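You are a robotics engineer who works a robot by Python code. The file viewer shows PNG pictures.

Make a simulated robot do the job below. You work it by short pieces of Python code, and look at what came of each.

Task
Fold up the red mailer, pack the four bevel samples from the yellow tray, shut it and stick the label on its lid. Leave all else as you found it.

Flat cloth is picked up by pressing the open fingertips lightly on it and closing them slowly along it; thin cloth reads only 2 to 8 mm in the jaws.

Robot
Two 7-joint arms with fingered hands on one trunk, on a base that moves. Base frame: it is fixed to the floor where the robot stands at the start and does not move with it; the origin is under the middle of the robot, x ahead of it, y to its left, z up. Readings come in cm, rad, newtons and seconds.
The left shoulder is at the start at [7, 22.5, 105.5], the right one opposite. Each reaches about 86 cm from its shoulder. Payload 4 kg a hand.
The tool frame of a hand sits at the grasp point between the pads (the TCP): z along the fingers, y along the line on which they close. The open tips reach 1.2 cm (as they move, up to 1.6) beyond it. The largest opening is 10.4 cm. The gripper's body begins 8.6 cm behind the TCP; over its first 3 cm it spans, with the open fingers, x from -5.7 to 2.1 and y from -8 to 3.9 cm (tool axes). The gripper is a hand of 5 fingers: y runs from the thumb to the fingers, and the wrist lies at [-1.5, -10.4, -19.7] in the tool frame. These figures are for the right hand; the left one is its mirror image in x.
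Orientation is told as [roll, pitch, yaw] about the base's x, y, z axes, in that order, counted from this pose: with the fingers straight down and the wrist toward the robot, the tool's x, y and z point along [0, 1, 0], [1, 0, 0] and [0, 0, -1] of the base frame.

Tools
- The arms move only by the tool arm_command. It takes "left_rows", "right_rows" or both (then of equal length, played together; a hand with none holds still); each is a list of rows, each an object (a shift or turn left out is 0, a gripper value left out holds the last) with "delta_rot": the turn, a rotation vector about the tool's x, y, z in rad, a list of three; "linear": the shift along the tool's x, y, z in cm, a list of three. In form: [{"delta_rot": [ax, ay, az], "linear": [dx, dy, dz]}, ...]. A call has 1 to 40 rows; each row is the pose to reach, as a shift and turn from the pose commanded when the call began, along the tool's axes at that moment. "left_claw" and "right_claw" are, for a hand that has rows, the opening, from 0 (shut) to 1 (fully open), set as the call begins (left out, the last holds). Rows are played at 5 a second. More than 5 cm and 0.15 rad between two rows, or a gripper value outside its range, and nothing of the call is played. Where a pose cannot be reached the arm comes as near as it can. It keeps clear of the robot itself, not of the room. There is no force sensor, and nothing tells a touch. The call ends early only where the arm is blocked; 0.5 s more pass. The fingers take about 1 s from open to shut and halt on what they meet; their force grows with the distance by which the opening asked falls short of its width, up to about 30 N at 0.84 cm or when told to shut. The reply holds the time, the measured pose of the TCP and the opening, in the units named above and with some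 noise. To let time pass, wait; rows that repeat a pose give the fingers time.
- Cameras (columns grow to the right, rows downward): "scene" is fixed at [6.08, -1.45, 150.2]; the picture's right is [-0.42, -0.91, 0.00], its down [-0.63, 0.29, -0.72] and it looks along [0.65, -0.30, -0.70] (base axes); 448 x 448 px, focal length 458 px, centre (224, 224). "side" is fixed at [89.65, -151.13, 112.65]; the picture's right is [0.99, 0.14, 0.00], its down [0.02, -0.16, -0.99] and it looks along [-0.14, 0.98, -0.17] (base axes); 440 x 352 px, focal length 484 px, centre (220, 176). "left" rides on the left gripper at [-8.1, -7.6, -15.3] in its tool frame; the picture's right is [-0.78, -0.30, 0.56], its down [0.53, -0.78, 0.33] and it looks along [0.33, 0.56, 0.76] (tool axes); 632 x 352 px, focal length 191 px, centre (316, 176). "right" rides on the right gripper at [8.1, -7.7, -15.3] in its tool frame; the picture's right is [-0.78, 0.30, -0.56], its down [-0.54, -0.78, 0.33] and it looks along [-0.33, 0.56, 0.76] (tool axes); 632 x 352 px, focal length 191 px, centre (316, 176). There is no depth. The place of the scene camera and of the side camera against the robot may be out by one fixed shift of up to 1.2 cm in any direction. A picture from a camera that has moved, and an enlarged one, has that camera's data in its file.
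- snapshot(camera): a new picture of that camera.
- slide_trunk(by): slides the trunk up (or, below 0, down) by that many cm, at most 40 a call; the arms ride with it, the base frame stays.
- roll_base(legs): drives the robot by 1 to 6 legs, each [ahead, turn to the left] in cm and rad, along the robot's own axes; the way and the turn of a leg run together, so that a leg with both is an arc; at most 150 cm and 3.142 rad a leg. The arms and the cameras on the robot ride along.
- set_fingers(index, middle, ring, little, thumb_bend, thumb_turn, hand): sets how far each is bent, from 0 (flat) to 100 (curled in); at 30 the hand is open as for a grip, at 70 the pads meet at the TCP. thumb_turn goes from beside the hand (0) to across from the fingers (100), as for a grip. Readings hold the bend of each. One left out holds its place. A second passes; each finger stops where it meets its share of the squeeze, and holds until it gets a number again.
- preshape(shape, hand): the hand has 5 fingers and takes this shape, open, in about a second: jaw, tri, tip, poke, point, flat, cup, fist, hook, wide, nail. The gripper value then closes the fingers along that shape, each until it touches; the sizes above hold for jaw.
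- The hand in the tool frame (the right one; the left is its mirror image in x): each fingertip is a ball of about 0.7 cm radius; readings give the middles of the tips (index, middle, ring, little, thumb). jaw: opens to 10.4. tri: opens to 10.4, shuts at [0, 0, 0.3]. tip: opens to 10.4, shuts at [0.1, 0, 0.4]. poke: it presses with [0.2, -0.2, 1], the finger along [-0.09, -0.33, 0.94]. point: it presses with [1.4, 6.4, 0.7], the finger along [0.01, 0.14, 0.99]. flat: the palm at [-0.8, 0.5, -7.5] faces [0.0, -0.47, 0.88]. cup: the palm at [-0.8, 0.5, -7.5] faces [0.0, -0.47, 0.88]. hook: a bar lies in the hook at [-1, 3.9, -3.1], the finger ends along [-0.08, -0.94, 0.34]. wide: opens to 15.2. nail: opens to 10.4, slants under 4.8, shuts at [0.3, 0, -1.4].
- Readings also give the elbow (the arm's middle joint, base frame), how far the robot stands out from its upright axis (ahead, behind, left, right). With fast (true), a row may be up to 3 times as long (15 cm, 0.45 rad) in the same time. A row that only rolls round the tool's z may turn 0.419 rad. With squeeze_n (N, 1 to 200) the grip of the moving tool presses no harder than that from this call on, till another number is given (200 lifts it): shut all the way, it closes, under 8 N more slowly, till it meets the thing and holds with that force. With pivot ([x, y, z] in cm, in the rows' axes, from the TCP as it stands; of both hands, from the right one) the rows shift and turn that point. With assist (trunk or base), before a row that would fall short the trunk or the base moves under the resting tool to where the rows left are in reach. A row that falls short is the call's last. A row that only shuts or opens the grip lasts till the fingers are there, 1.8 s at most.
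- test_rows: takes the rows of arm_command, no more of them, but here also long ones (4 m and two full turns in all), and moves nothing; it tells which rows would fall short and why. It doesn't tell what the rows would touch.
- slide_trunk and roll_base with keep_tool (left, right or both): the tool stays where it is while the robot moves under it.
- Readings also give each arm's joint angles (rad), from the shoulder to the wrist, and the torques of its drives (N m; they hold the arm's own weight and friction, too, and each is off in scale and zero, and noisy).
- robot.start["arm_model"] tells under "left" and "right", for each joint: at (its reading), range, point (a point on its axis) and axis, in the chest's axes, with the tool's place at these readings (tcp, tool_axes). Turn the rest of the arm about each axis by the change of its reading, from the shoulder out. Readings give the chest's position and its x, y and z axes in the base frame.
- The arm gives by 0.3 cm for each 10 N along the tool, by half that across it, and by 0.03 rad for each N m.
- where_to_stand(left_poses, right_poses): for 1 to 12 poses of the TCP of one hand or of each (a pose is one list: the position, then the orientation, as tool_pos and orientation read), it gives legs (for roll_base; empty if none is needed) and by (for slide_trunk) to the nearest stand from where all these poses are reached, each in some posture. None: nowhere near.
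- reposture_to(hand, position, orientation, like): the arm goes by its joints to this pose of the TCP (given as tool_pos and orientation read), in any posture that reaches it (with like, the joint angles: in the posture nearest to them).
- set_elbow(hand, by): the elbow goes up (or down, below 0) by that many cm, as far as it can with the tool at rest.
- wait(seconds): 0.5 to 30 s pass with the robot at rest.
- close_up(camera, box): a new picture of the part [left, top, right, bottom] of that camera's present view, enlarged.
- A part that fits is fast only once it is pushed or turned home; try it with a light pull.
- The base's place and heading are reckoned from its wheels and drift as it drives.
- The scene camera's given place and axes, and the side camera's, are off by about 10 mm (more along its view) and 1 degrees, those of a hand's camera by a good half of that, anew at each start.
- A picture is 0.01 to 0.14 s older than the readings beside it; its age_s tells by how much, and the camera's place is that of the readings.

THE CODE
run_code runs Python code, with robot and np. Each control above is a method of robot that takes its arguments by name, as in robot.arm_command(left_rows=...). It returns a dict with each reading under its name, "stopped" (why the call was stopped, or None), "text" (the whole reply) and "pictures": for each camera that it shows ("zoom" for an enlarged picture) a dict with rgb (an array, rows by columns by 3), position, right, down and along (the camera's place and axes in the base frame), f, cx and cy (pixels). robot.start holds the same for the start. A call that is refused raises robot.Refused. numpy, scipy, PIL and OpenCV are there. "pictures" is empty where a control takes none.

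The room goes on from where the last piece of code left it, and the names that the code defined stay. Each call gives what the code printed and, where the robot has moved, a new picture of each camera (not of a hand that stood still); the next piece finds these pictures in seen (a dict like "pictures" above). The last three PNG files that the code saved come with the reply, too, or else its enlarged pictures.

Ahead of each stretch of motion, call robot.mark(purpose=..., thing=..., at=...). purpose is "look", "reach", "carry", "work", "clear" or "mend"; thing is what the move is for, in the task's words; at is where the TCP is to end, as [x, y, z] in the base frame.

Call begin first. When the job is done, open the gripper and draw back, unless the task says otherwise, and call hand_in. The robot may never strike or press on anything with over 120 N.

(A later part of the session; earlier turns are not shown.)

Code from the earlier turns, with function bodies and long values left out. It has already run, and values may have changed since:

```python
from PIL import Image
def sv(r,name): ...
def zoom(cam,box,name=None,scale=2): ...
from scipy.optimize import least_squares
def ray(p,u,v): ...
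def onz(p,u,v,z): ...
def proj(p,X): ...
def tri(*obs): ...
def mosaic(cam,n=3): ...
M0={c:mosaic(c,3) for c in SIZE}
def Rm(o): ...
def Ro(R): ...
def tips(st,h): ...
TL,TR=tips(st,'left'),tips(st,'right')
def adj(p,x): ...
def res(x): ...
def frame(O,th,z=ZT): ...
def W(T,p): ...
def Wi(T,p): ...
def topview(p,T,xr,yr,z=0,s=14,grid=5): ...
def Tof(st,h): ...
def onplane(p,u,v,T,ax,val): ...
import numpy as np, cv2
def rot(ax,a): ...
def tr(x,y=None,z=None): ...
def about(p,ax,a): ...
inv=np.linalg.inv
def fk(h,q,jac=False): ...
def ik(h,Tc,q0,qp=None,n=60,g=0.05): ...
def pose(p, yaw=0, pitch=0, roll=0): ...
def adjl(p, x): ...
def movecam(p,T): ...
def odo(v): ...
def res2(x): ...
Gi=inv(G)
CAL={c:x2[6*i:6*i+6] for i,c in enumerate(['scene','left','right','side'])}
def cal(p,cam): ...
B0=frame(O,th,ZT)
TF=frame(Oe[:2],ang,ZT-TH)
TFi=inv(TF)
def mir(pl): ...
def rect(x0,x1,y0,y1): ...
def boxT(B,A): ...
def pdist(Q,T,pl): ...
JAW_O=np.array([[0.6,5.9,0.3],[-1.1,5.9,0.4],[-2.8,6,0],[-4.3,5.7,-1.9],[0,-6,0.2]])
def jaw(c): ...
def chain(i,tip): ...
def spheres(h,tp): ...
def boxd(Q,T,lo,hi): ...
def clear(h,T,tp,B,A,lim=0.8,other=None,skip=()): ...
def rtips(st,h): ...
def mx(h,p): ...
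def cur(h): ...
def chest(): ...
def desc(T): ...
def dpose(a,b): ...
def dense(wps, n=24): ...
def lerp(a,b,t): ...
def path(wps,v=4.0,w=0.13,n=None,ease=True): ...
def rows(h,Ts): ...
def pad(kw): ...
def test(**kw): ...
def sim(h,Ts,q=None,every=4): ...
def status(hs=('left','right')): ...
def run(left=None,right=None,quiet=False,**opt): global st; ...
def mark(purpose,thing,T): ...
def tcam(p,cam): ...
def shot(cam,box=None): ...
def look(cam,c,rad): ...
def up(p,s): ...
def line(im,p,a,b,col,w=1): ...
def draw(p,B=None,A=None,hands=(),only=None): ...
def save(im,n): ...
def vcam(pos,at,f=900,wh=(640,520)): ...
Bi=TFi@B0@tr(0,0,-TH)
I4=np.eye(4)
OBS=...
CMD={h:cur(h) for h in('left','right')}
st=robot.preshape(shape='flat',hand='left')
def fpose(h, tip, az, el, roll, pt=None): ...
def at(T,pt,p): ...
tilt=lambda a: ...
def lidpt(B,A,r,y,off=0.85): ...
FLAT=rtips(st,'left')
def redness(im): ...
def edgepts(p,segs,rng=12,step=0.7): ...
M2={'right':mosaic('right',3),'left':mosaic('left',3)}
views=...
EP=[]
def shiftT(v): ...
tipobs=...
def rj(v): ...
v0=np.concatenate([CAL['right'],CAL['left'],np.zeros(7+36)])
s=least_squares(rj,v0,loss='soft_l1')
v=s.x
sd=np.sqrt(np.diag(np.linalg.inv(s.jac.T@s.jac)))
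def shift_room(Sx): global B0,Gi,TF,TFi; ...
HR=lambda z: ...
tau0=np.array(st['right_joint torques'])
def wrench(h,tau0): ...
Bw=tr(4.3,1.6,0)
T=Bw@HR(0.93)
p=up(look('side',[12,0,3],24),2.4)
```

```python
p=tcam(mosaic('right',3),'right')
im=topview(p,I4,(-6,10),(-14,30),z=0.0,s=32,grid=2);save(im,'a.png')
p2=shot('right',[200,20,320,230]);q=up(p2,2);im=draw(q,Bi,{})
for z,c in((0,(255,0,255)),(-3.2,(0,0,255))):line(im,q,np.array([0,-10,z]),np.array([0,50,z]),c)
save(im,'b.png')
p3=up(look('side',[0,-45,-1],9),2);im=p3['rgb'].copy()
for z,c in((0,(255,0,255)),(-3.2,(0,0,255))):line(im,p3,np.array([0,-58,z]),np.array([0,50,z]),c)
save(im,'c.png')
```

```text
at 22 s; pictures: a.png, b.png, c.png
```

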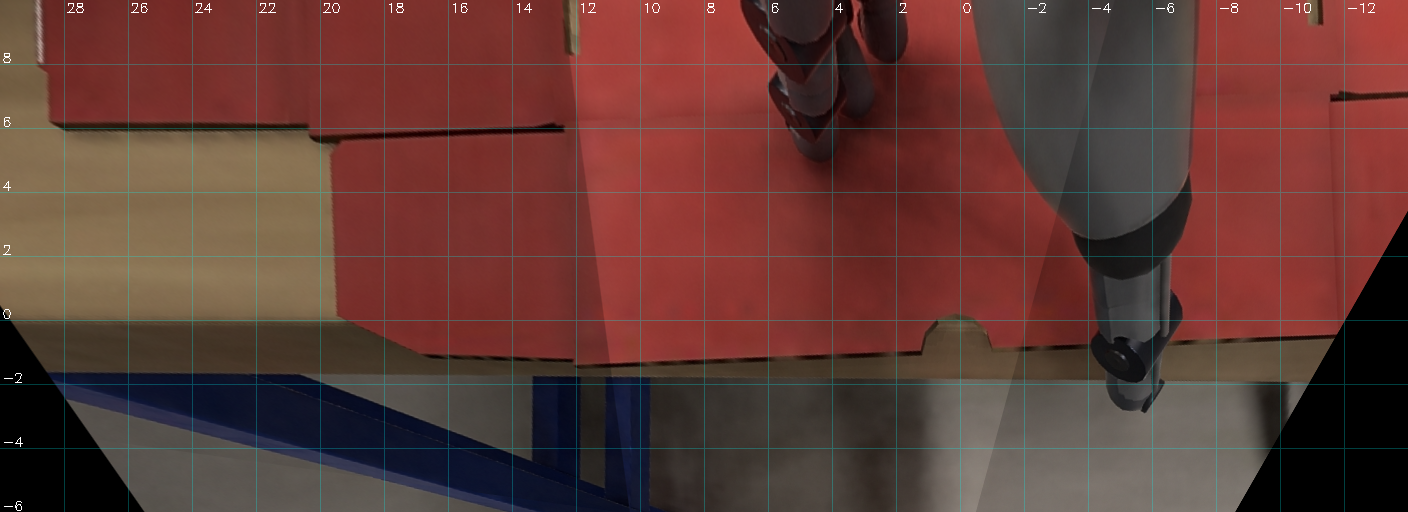

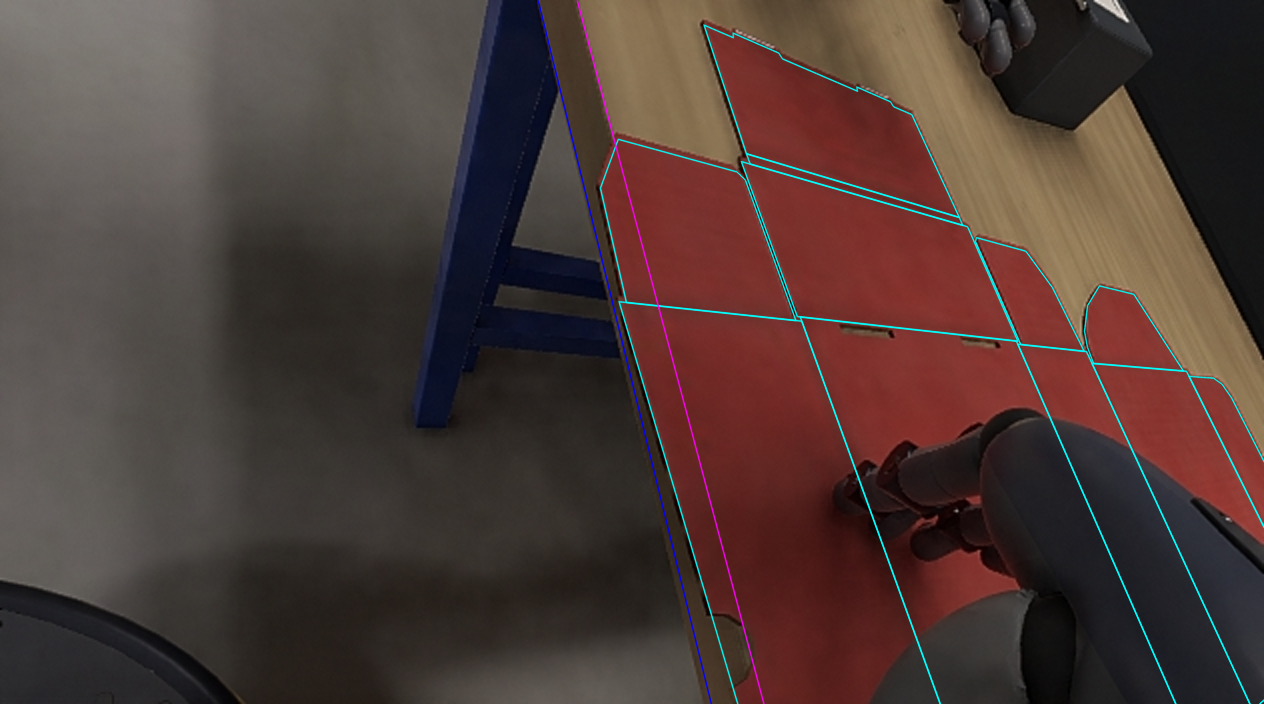

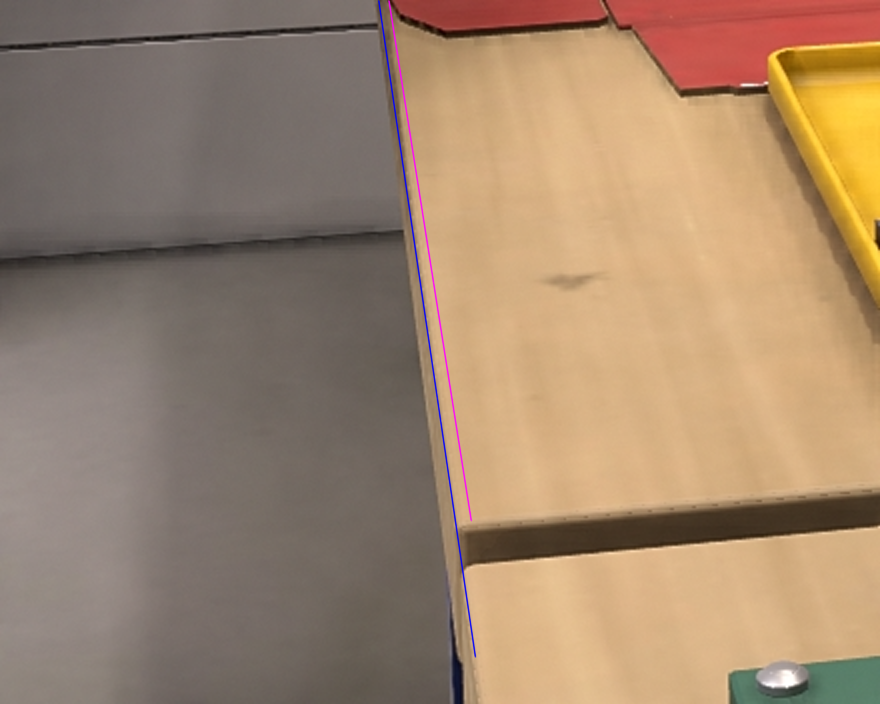

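```python
OBS['table']=(I4,[-0.22,-58,-3.4],[66,54,0])
def HRp(x,y,z,yaw=50): return at(pose([0,0,0],yaw,0.8),JAW_O[4]*[1,1,0],[x,y,z-0.08])
H1=Bi@HRp(-3.0,-2.5,0.9)
def Fpose(B,a,r,az=-32,el=0,ro=180,y=10.9,off=0.82): return fpose('left',W(boxT(B,{'F':a})['F'],[-7.65-r,y,-off]),az,el,ro,FLAT[0])
L0=fpose('left',[-0.97,11.0,-1.25],-32,0,180,FLAT[0])
pl=path([CMD['left'],fpose('left',[6,19,7.5],-52,-7,180,FLAT[0]),fpose('left',[-2.6,13,3],-36,-2,180,FLAT[0]),fpose('left',[-3.0,11.8,-0.9],-32,0,180,FLAT[0]),L0],v=3.5,w=0.12)
pr=path([CMD['right'],tr(1,0.3,1.6)@CMD['right'],tr(-0.8,-0.2,1.6)@H1,H1],n=len(pl))
for a,b in list(zip(pl,pr)):print(np.round(W(a,mx('left',FLAT[0])),1),clear('left',a,FLAT,Bi,{},1.5,other=('right',b,JAW_O)),clear('right',b,JAW_O,Bi,{},0.5))
print(clear('right',H1,JAW_O,Bi,{'F':115},2))
for a,r_ in[(5,7.15),(12,7.0),(25,6.3),(45,6.1),(70,6.1),(90,6.1),(110,6.1)]:
    T=Fpose(Bi,a,r_,el=-a/10);print(a,np.round(W(T,mx('left',FLAT[0])),2),clear('left',T,FLAT,Bi,{'F':a},1.2,other=('right',H1,JAW_O)))
test(left=pl,right=pr)
mark('reach','red mailer',pl[-1])
run(left=pl,right=pr)
p=up(look('right',[-1,11,0],7),2);save(p['rgb'],'a.png')
p=up(look('left',[-1,11,0],12),2);save(p['rgb'],'b.png')
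```

```text
[18.7 25.6  7.1] {} {'base': ('middle2', 0.39), 'F': ('middle2', 0.38)}
[16.2 24.4  7.2] {} {}
[13.3 23.   7.3] {} {}
[10.4 21.5  7.4] {} {}
[ 7.6 20.   7.5] {} {}
[ 4.9 18.4  7.4] {} {}
[ 2.3 16.8  6.8] {} {}
[-0.1 15.2  5.7] {} {}
[-2.1 13.7  4. ] {} {}
[-2.9 12.5  1.2] {'F': ('index2', 1.13), 'eFL': ('index2', 1.22)} {}
[-2.6 11.5 -1.1] {'F': ('index2', 0.85), 'eFL': ('index2', 1.05)} {'base': ('thumb2', 0.33)}
[-1.  11.  -1.2] {'F': ('index2', 0.53), 'eFL': ('index2', 0.76), 'table': ('index2', 0.03)} {'base': ('thumb2', -0.38), 'K': ('ring2', 0.37), 'table': ('thumb2', -0.18)}
{'base': ('thumb2', -0.38), 'F': ('thumb0', 0.95), 'K': ('ring2', 0.37), 'table': ('thumb2', -0.18)}
5 [-0.99 10.87 -0.09] {'F': ('index2', -0.0), 'eFL': ('index2', 0.39), 'table': ('index2', 0.05)}
12 [-0.82 10.88  0.75] {'F': ('index2', -0.0), 'eFL': ('index2', 0.4), 'table': ('index2', 0.24)}
25 [ 0.14 10.92  2.02] {'F': ('index2', -0.0), 'eFL': ('index2', 0.43), 'table': ('middle2', 0.63)}
45 [ 1.31 10.96  3.83] {'F': ('index2', -0.0), 'eFL': ('index2', 0.43)}
70 [ 3.34 11.05  5.55] {'F': ('index2', -0.0), 'eFL': ('index2', 0.43)}
90 [ 5.38 11.14  6.2 ] {'F': ('index2', -0.0), 'eFL': ('index2', 0.43)}
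110 [ 7.51 11.23  6.11] {'F': ('index2', 0.0), 'eFL': ('index2', 0.43)}
every row is in reach
left fingertips at the last pose, as now bent (base frame): [[41.7, -18.2, 81.0], [42.3, -20.7, 80.4], [41.0, -22.6, 80.8], [38.2, -24.3, 81.9], [37.7, -14.6, 82.0]]
right fingertips at the last pose, as now bent (base frame): [[60.7, -14.3, 82.9], [62.3, -14.7, 82.8], [64.0, -15.2, 83.2], [65.4, -15.8, 85.1], [58.0, -25.7, 82.8]]
t 24.7
left ([-6.19, 12.77, 7.25], [-31.8, -42.7, -180.0]) err [-0.04 -0.02  0.18] [-0.1 -0.3  0.2] open 9.61 [1.0, 0.0, 0.0, 2.0, 71.0, 0.0] 
   q [-0.761, 0.056, -0.026, 2.058, 2.276, -0.693, 0.86] tau [-4.69, 0.63, -0.24, 6.72, 0.43, -0.74, 0.02] elb [-54.  23.  10.] 
   tips [[-0.96, 10.98, -1.04], [-1.3, 8.36, -1.59], [-3.17, 7.18, -1.19], [-6.24, 6.52, -0.15], [-3.32, 15.73, -0.07]]
right ([14.96, 2.59, 1.24], [52.4, 1.4, -0.2]) err [-0.1  -0.14  0.33] [ 0.3 -0.5 -0.1] open 9.77 [30.0, 31.0, 30.0, 30.0, 34.0, 97.0] 
   q [0.731, 0.284, -0.874, 1.635, 0.73, -1.218, 0.024] tau [14.27, -0.69, 4.19, 4.87, 0.05, 0.7, 0.0] elb [ -9. -30.  12.] 
   tips [[18.1, 7.61, 1.09], [19.29, 6.63, 0.99], [20.76, 5.62, 1.42], [21.8, 4.4, 3.32], [11.35, -2.13, 1.01]]
at 25 s; pictures: scene, right, left, side, a.png, b.png
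```

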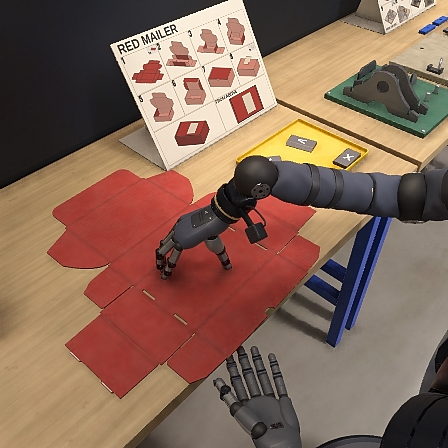

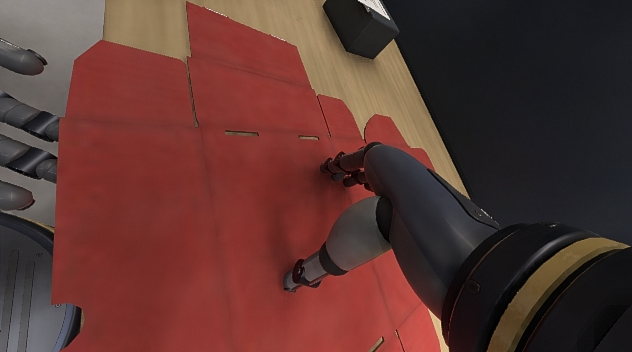

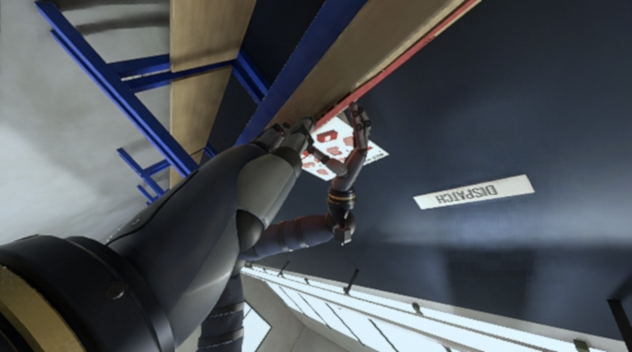

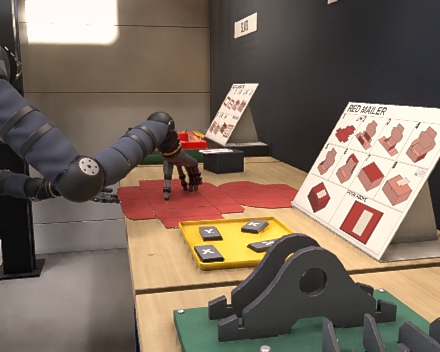

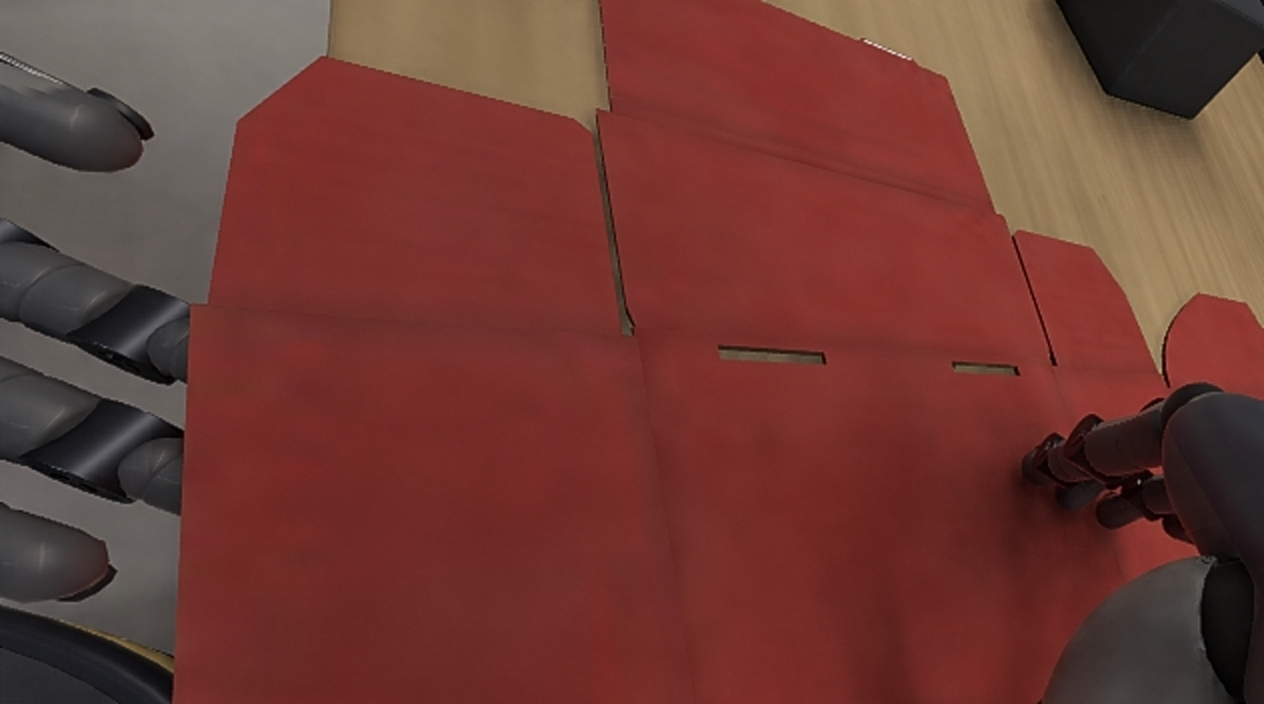

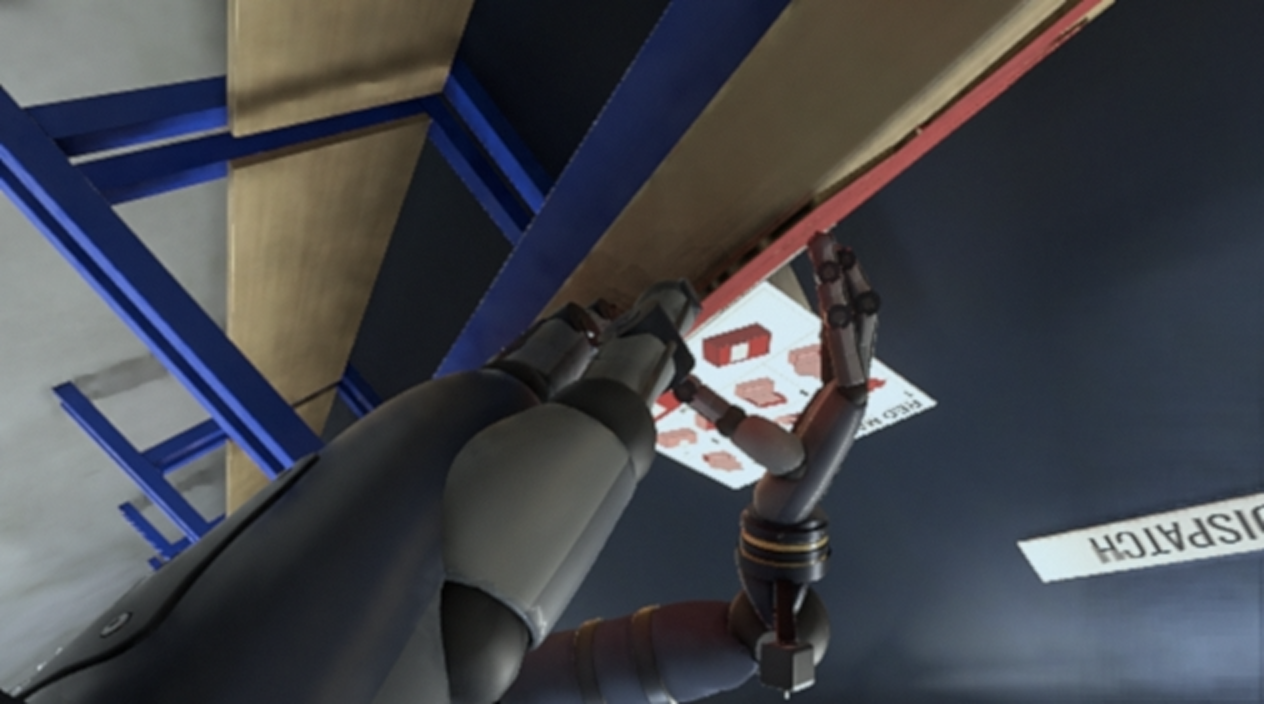

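```python
wps=[CMD['left'],fpose('left',[-0.98,10.95,-0.35],-32,0,180,FLAT[0])]+[Fpose(Bi,a,r_,el=-a/10) for a,r_ in[(12,6.95),(25,6.3),(45,6.1),(68,6.1),(90,6.1),(112,6.1)]]
pl=path(wps[:4],v=0.9,ease=False)+path(wps[3:],v=1.7,ease=False)
mark('work','front wall of the red mailer',pl[-1])
tl0=np.array(st['left_joint torques'])
run(left=pl);print(len(pl),wrench('left',tl0))
A={'F':112}
p=up(look('side',[8,0,4],16),2.4);save(draw(p,Bi,A),'a.png')
p=up(look('scene',[10,3,2],25),2.4);save(draw(p,Bi,A),'b.png')
```

```text
t 28.1
left ([3.73, 12.31, 15.27], [-32.3, -55.0, 179.5]) err [-0.27  0.2   0.01] [0.2 0.8 0.1] open 9.61 [2.0, 0.0, 0.0, 0.0, 71.0, 0.0] 
   q [-0.234, 0.812, -0.546, 2.347, 2.405, 0.309, 1.241] tau [4.29, 5.25, 3.43, 7.38, -0.52, -0.74, -0.13] elb [-37.  45.  12.] 
   tips [[7.3, 11.35, 6.31], [6.95, 9.02, 5.42], [5.08, 7.69, 5.87], [2.01, 6.9, 6.94], [5.28, 16.03, 7.92]]
12 [-14.5  -1.2  -8.4]
at 29 s; pictures: scene, right, left, side, a.png, b.png
```

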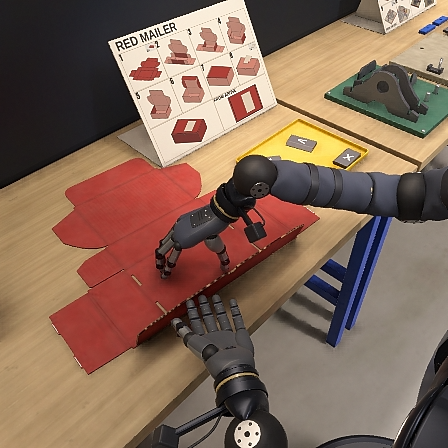

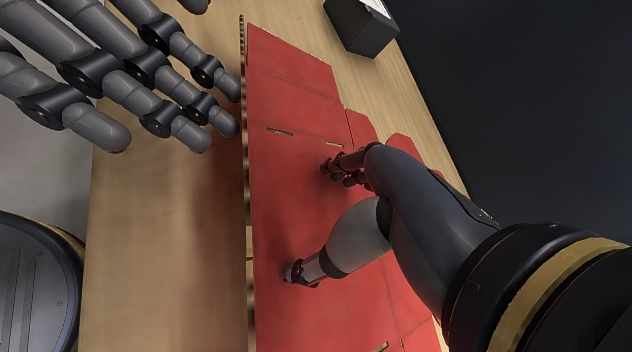

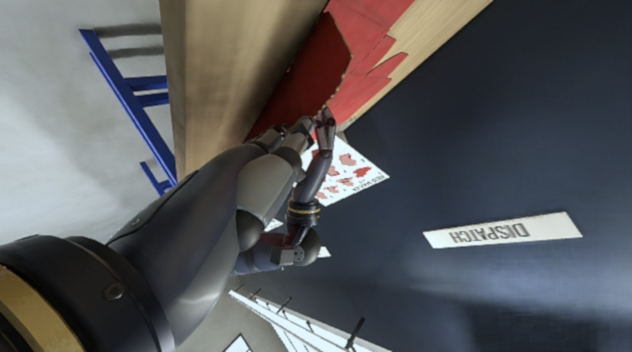

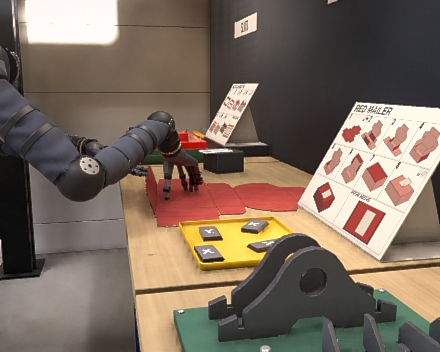

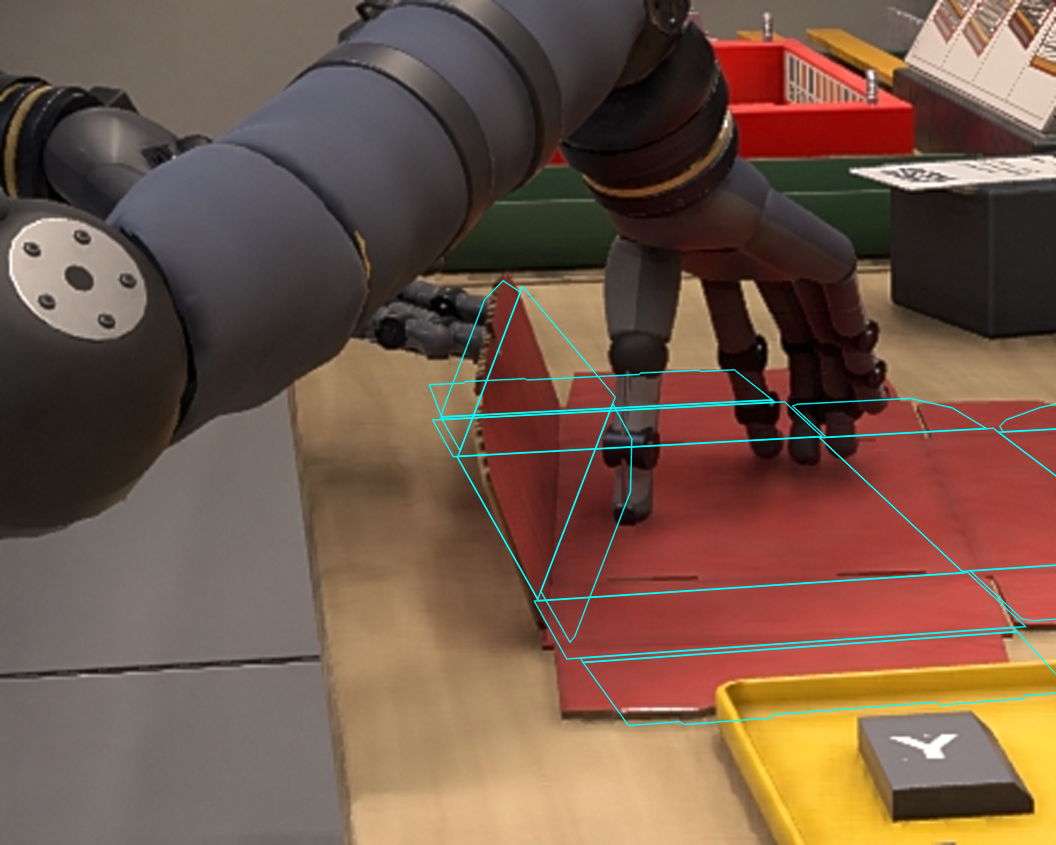

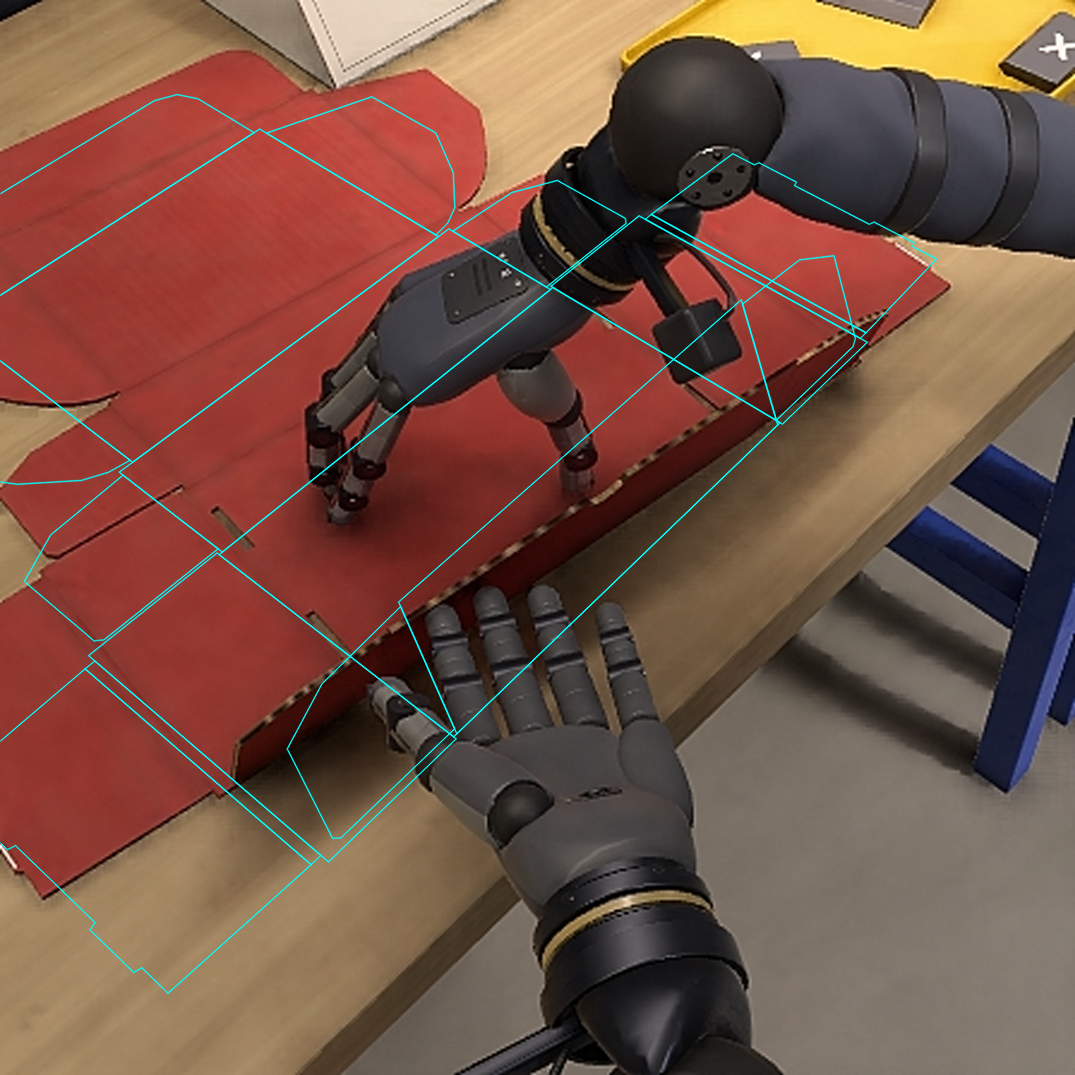

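```python
status(('right',))
def Bof(v): return tr(v[0],v[1],0)@rot('z',v[2])
def pp(B,A,k,xy,z=0.0): return W(boxT(B,A)[k],[xy[0],xy[1],z])
S3=tcam(mosaic('scene',3),'scene');D3=tcam(mosaic('side',3),'side')
save(S3['rgb'][:1200,:1100],'a.png');save(cv2.resize(D3['rgb'][440:760,330:930],None,fx=2,fy=2,interpolation=cv2.INTER_CUBIC),'b.png')
p=tcam(mosaic('right',2),'right');R3=p;save(p['rgb'],'c.png')
```

```text
right ([15.16, 2.58, 1.36], [52.4, 1.1, -0.2]) err [ 0.1  -0.15  0.45] [ 0.1 -0.4 -0.1] open 9.36 [30.0, 30.0, 30.0, 30.0, 38.0, 97.0] 
   q [0.737, 0.283, -0.874, 1.63, 0.733, -1.225, 0.023] tau [12.96, 0.34, 3.56, 4.88, 0.47, 0.33, -0.02] elb [ -9. -30.  12.] 
   tips [[18.3, 7.59, 1.19], [19.64, 6.57, 1.05], [20.96, 5.61, 1.51], [22.01, 4.4, 3.41], [11.49, -1.61, 1.0]]
at 33 s; pictures: a.png, b.png, c.png
```

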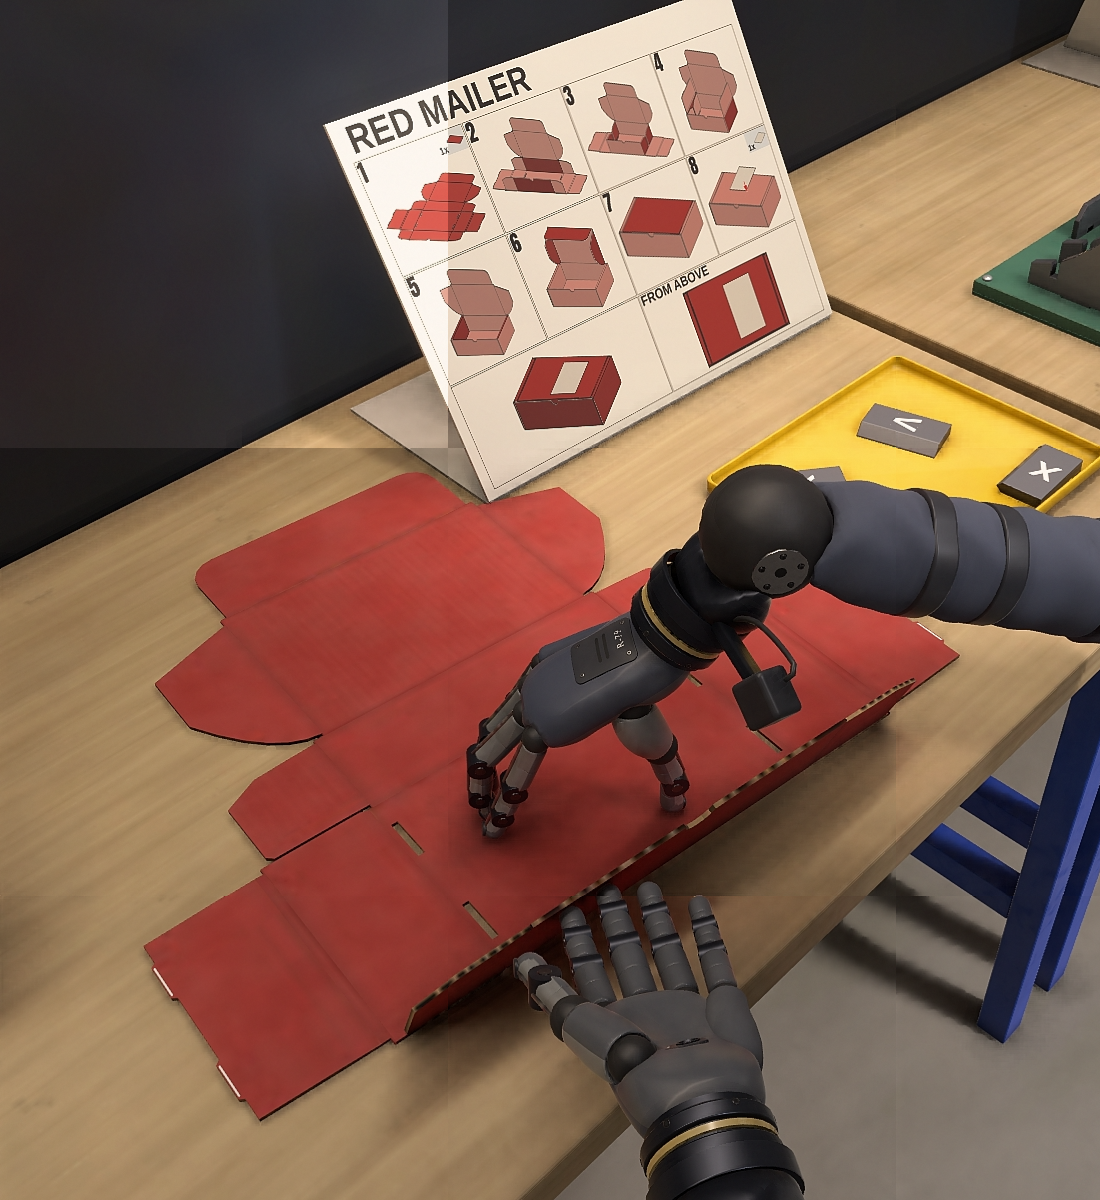

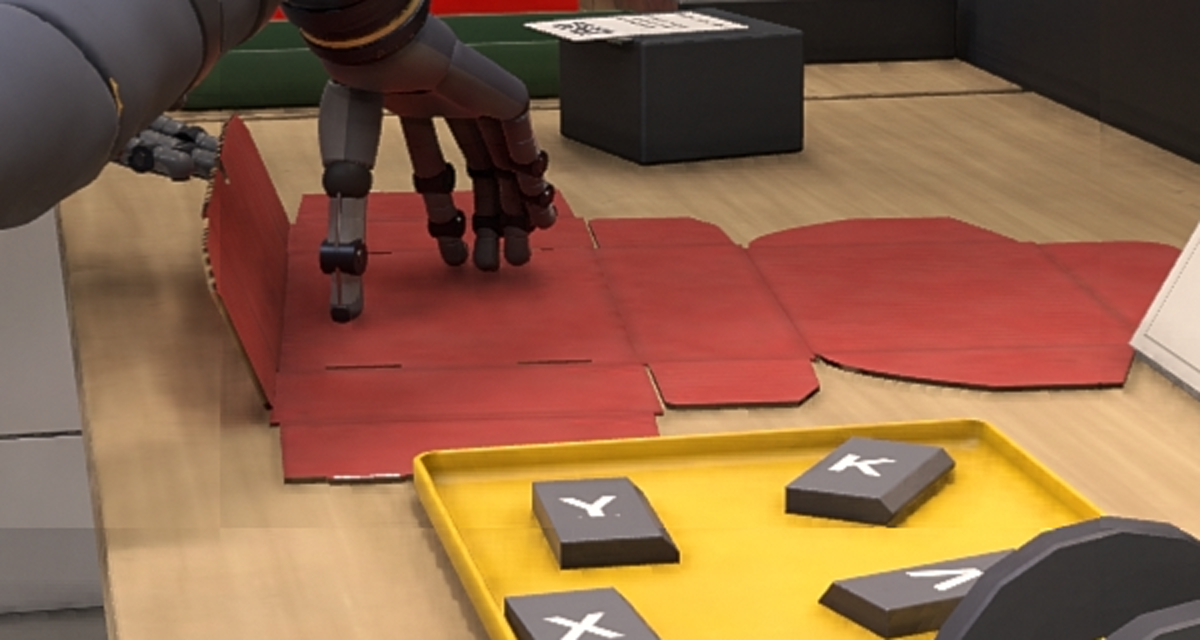

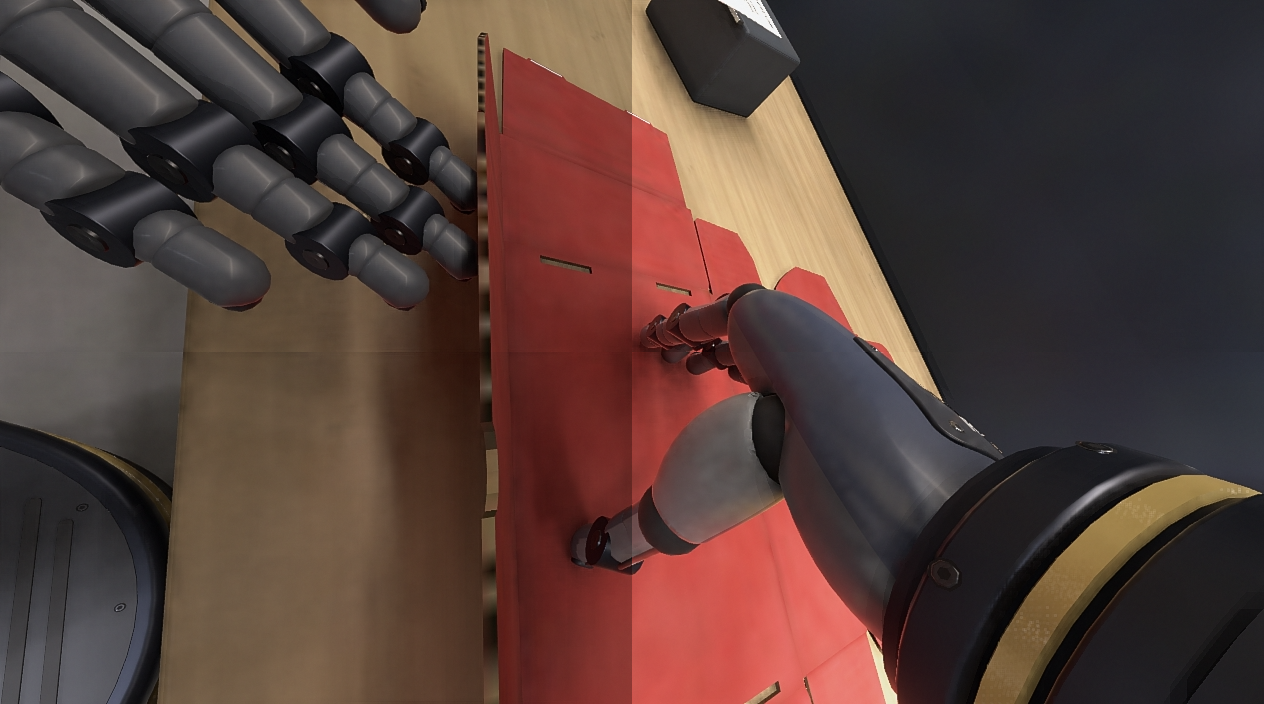

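```python
def B6(v): return tr(v[0],v[1],v[3])@rot('z',v[2])@rot('y',v[4])@rot('x',v[5])
def fit(obs,b,A,keys,full=False,fixB=False):
    b=list(b)+[0]*(6-len(b));nb=0 if fixB else(6 if full else 3)
    def un(v):
        bb=np.array(list(v[:nb])+b[nb:],float);AA=dict(A);AA.update(zip(keys,v[nb:]));return bb,AA
    def f(v):
        bb,AA=un(v);Ts=boxT(B6(bb),AA);r=[]
        for p,k,xy,uv in obs:
            X=W(Ts[k],[xy[0],xy[1],xy[2] if len(xy)>2 else 0]);r+=list((proj(p,X)-uv)/p['f']*((X-p['position'])@p['along'])/0.1)
        return np.array(r+list((v[nb:]-[A.get(k,0) for k in keys])/300))
    s=least_squares(f,b[:nb]+[A.get(k,0) for k in keys],loss='soft_l1');bb,AA=un(s.x)
    print('b',np.round(bb,2),{k:round(float(a),1) for k,a in AA.items()},'res mm',np.round(s.fun[:2*len(obs)],1).tolist());return bb,AA
dd_=lambda u,v:(330+u/2,440+v/2)
obs=[(S3,'iL',(7.08,27.62),(144,946)),(S3,'iL',(-7.08,27.62),(260,1119)),(S3,'iR',(-7.08,-27.62),(959,655)),(S3,'dL',(27.3,17.62),(155,685)),(S3,'dR',(27.3,-17.62),(560,487)),(S3,'lid',(30.2,11),(222,622)),(S3,'eKL',(13.4,19.03),(229,813)),
(D3,'iR',(-7.08,-27.62),dd_(285,481)),(D3,'eKR',(13.4,-19.03),dd_(802,404)),(D3,'iL',(-7.08,27.62),dd_(303,195)),(R3,'iL',(-7.08,27.62),(504,48)),(R3,'iL',(7.08,27.62),(667,134)),
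(S3,'eFL',(-13.4,19.03),(412,1011)),(S3,'eFR',(-14.7,-16.5),(898,687)),(S3,'eFR',(-13.4,-19.03),(914,680)),(D3,'eFL',(-13.4,19.03),dd_(234,116)),(D3,'eFR',(-13.4,-19.03),dd_(218,290)),(R3,'eFL',(-13.4,19.03),(483,33))]
b,A=fit(obs,[16,0,-7],{'F':72},['F'],full=True)
b,A=fit(obs,[16,0,-7],{'F':72},['F'])
S0=movecam(cal(M0['scene'],'scene'),TFi)
print('card corner before',onz(S0,503,511,0).round(1),'now',onz(S3,489,501,0).round(1),'far corner',onz(S0,831,317,0).round(1),onz(S3,831,317,0).round(1))
save(draw(S3,B6(b),A)[400:1200,100:1100],'a.png')
```

```text
b [16.97  0.67 -7.01  0.04  0.02 -0.02] {'F': 66.7} res mm [0.4, 0.7, -0.0, 0.2, 0.0, 0.0, -0.2, -0.8, -0.9, 0.6, 0.0, -0.4, -0.3, -1.4, 0.5, -0.3, -1.0, 0.6, 0.6, -0.3, -0.6, -0.1, -0.6, 0.5, 0.8, -0.5, -1.4, 0.3, 0.6, -1.1, 5.9, 6.0, -1.4, 0.1, -0.2, -1.8]
b [16.98  0.67 -7.01  0.    0.    0.  ] {'F': 66.8} res mm [0.5, 0.8, 0.0, 0.3, -0.1, 0.3, -0.2, -0.7, -0.9, 0.9, 0.0, -0.2, -0.3, -1.3, 0.5, 0.2, -1.0, 0.9, 0.7, -0.0, -0.6, 0.1, -0.7, 0.7, 0.8, -0.5, -1.6, 0.4, 0.5, -0.9, 6.0, 6.2, -1.2, 0.5, -0.1, -1.4]
card corner before [ 43.1 -15.1   0. ] now [ 44.9 -15.2   0. ] far corner [ 42.6 -56.8   0. ] [ 42.6 -56.8   0. ]
at 33 s; pictures: a.png
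```

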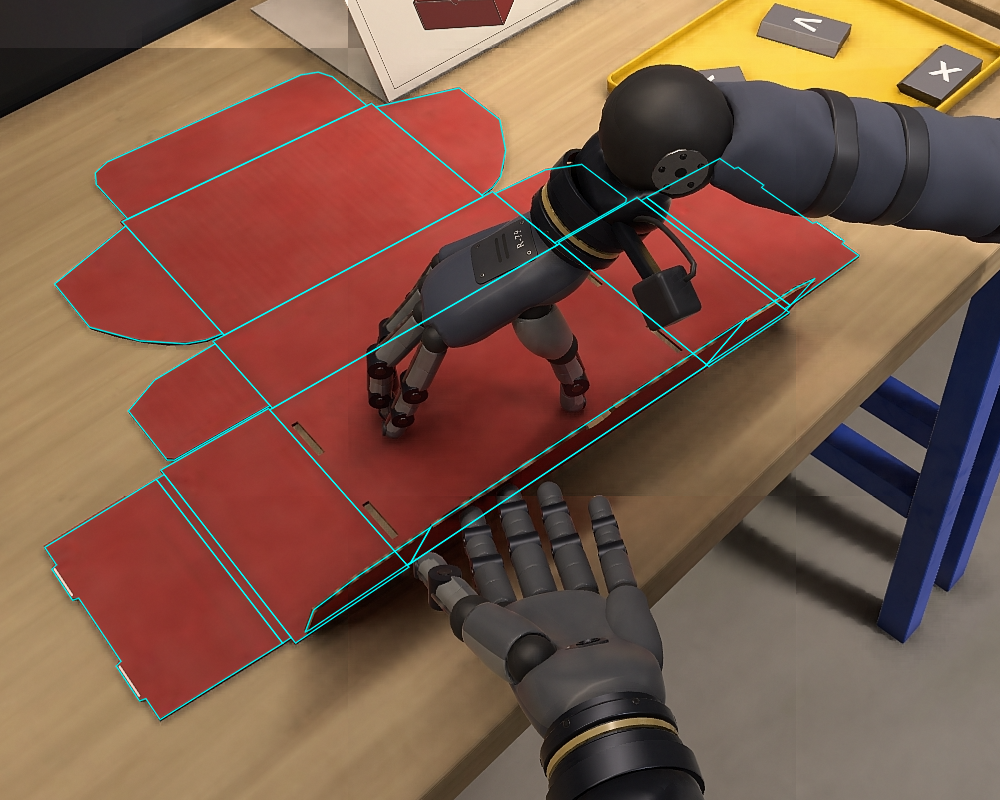

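```python
B=B6(b)
OBS['card']=(tr(44.9,-15.2,0)@rot('z',-3.2)@rot('y',29),[0,-42,0],[15,0,30.5])
def brace(roll,alpha,yc=0,press=0.15,tp=JAW_O):
    # right hand across the box, thumb and index at the foot of the front wall (box frame)
    n=np.array([np.sin(np.radians(alpha)),0,np.cos(np.radians(alpha))])
    def mk(v): return pose([v[0],yc,v[1]],v[2],v[3],roll)
    def f(v):
        t=W(mk(v),tp);return [t[4,2]-0.93,t[:4,2].min()-0.95,(t[4]-[-7.65,0,0.1])@n-0.83,(t[0]-[-7.65,0,0.1])@n-0.83]
    v=least_squares(f,[-6,1.5,90,0]).x;return tr(0,0,-press)@mk(v)
for ro in(20,28,34):
    T=brace(ro,110);print(ro,desc(T),W(T,JAW_O).round(2).tolist())
    for a in(90,110,115,120,125):print('   ',a,clear('right',B@T,JAW_O,B,{'F':a},0.5,skip=('base','table')))
for a,el in[(50,-8),(70,-10),(90,-15),(105,-28),(120,-42)]:
    T=Fpose(B,a,6.5,az=-29,el=el,y=3.8);print(a,clear('left',T,FLAT,B,{'F':a},3,other=('right',B@brace(30,110),JAW_O)),np.round(W(T,[1.5,-10.4,-19.7])))
```

```text
20 ([-5.93, 0.0, 1.36], [85.5, 3.8, 20.0]) [[-6.14, 5.93, 1.67], [-4.58, 5.85, 1.0], [-2.84, 5.83, 0.8], [-0.82, 5.29, 2.05], [-6.46, -5.95, 0.78]]
    90 {'F': ('thumb2', 0.29)}
    110 {'F': ('thumb0', -0.81)}
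    115 {'F': ('thumb0', -1.1)}
    120 {'F': ('thumb1', -0.97)}
    125 {'F': ('thumb1', -0.9)}
28 ([-5.84, 0.0, 1.53], [84.9, 5.5, 28.0]) [[-5.98, 5.91, 2.12], [-4.52, 5.86, 1.23], [-2.83, 5.85, 0.8], [-0.66, 5.26, 1.74], [-6.46, -5.92, 0.78]]
    90 {'F': ('thumb2', 0.29)}
    110 {'F': ('thumb2', -0.02)}
    115 {'F': ('thumb0', -0.61)}
    120 {'F': ('thumb0', -1.23)}
    125 {'F': ('thumb1', -1.01)}
34 ([-5.77, 0.0, 1.65], [84.4, 6.7, 34.0]) [[-5.86, 5.89, 2.43], [-4.51, 5.87, 1.4], [-2.86, 5.89, 0.8], [-0.61, 5.28, 1.5], [-6.46, -5.9, 0.78]]
    90 {'F': ('thumb2', 0.29)}
    110 {'F': ('thumb2', -0.02)}
    115 {'F': ('index2', -0.19)}
    120 {'F': ('index0', -0.67)}
    125 {'F': ('thumb0', -1.2)}
50 {'F': ('index2', 0.0), 'table': ('middle1', 2.84)} [-19.  16.   9.]
70 {'F': ('index2', 0.0)} [-17.  16.  11.]
90 {'F': ('index2', 0.0), 'hand': ('index2', 2.61)} [-14.  15.  14.]
105 {'F': ('middle2', -0.02), 'hand': ('index2', 1.01)} [-11.  14.  20.]
120 {'F': ('middle2', -0.15), 'hand': ('index2', -0.66)} [-6. 12. 25.]
at 33 s; pictures: none, as the robot has not moved
```

```python
tl1=np.array(st['left_joint torques']);print(tl1,st['right_joint torques'])
T1=Fpose(B,48,6.6,az=-30,el=-9,y=9.5);T2=Fpose(B,30,6.5,az=-27,el=-8,y=5.0)
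print(clear('left',T1,FLAT,B,{'F':30},1.5),clear('left',T2,FLAT,B,{'F':30},1.5))
pl=path([CMD['left'],T1,T2],v=1.6)
mark('reach','front wall of the red mailer',pl[-1])
run(left=pl);status(('right',))
D3=up(look('side',[9,0,4],12),2.4);save(draw(D3,B,{'F':45},only=['F','eFL','eFR','base']),'a.png')
S3=up(look('scene',[10,3,2],25),2.4);save(draw(S3,B,{'F':45},only=['F','eFL','eFR','base']),'b.png')
```

```text
[ 4.29  5.25  3.43  7.38 -0.52 -0.74 -0.13] [12.96, 0.34, 3.56, 4.88, 0.47, 0.33, -0.02]
{'F': ('middle2', -0.84), 'eFL': ('index1', 0.87)} {'F': ('index2', 0.0), 'table': ('middle1', 0.93)}
t 34.6
left ([-0.28, 8.19, 11.84], [-26.8, -51.0, -179.9]) err [-0.04  0.11  0.22] [ 0.  -0.   0.2] open 0.01 [0.0, 0.0, 0.0, 0.0, 71.0, 0.0] 
   q [-0.527, 0.356, -0.442, 2.26, 2.033, 0.075, 1.161] tau [-0.76, 1.68, 0.06, 7.07, -0.02, -0.41, 0.01] elb [-47.  33.   8.] 
   tips [[3.92, 7.37, 2.83], [3.9, 4.85, 2.36], [2.08, 3.47, 2.69], [-0.97, 2.43, 3.59], [1.4, 11.92, 4.47]]
right ([15.1, 2.57, 1.36], [52.4, 1.2, -0.2]) err [ 0.04 -0.16  0.45] [ 0.2 -0.4 -0.1] open 9.36 [30.0, 30.0, 30.0, 30.0, 38.0, 97.0] 
   q [0.735, 0.283, -0.874, 1.632, 0.731, -1.223, 0.024] tau [13.16, 0.64, 3.97, 4.81, 0.17, 0.31, -0.05] elb [ -9. -30.  12.] 
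   tips [[18.24, 7.58, 1.2], [19.58, 6.56, 1.06], [20.9, 5.6, 1.52], [21.95, 4.38, 3.42], [11.59, -1.61, 1.01]]
at 35 s; pictures: scene, left, side, a.png, b.png
```

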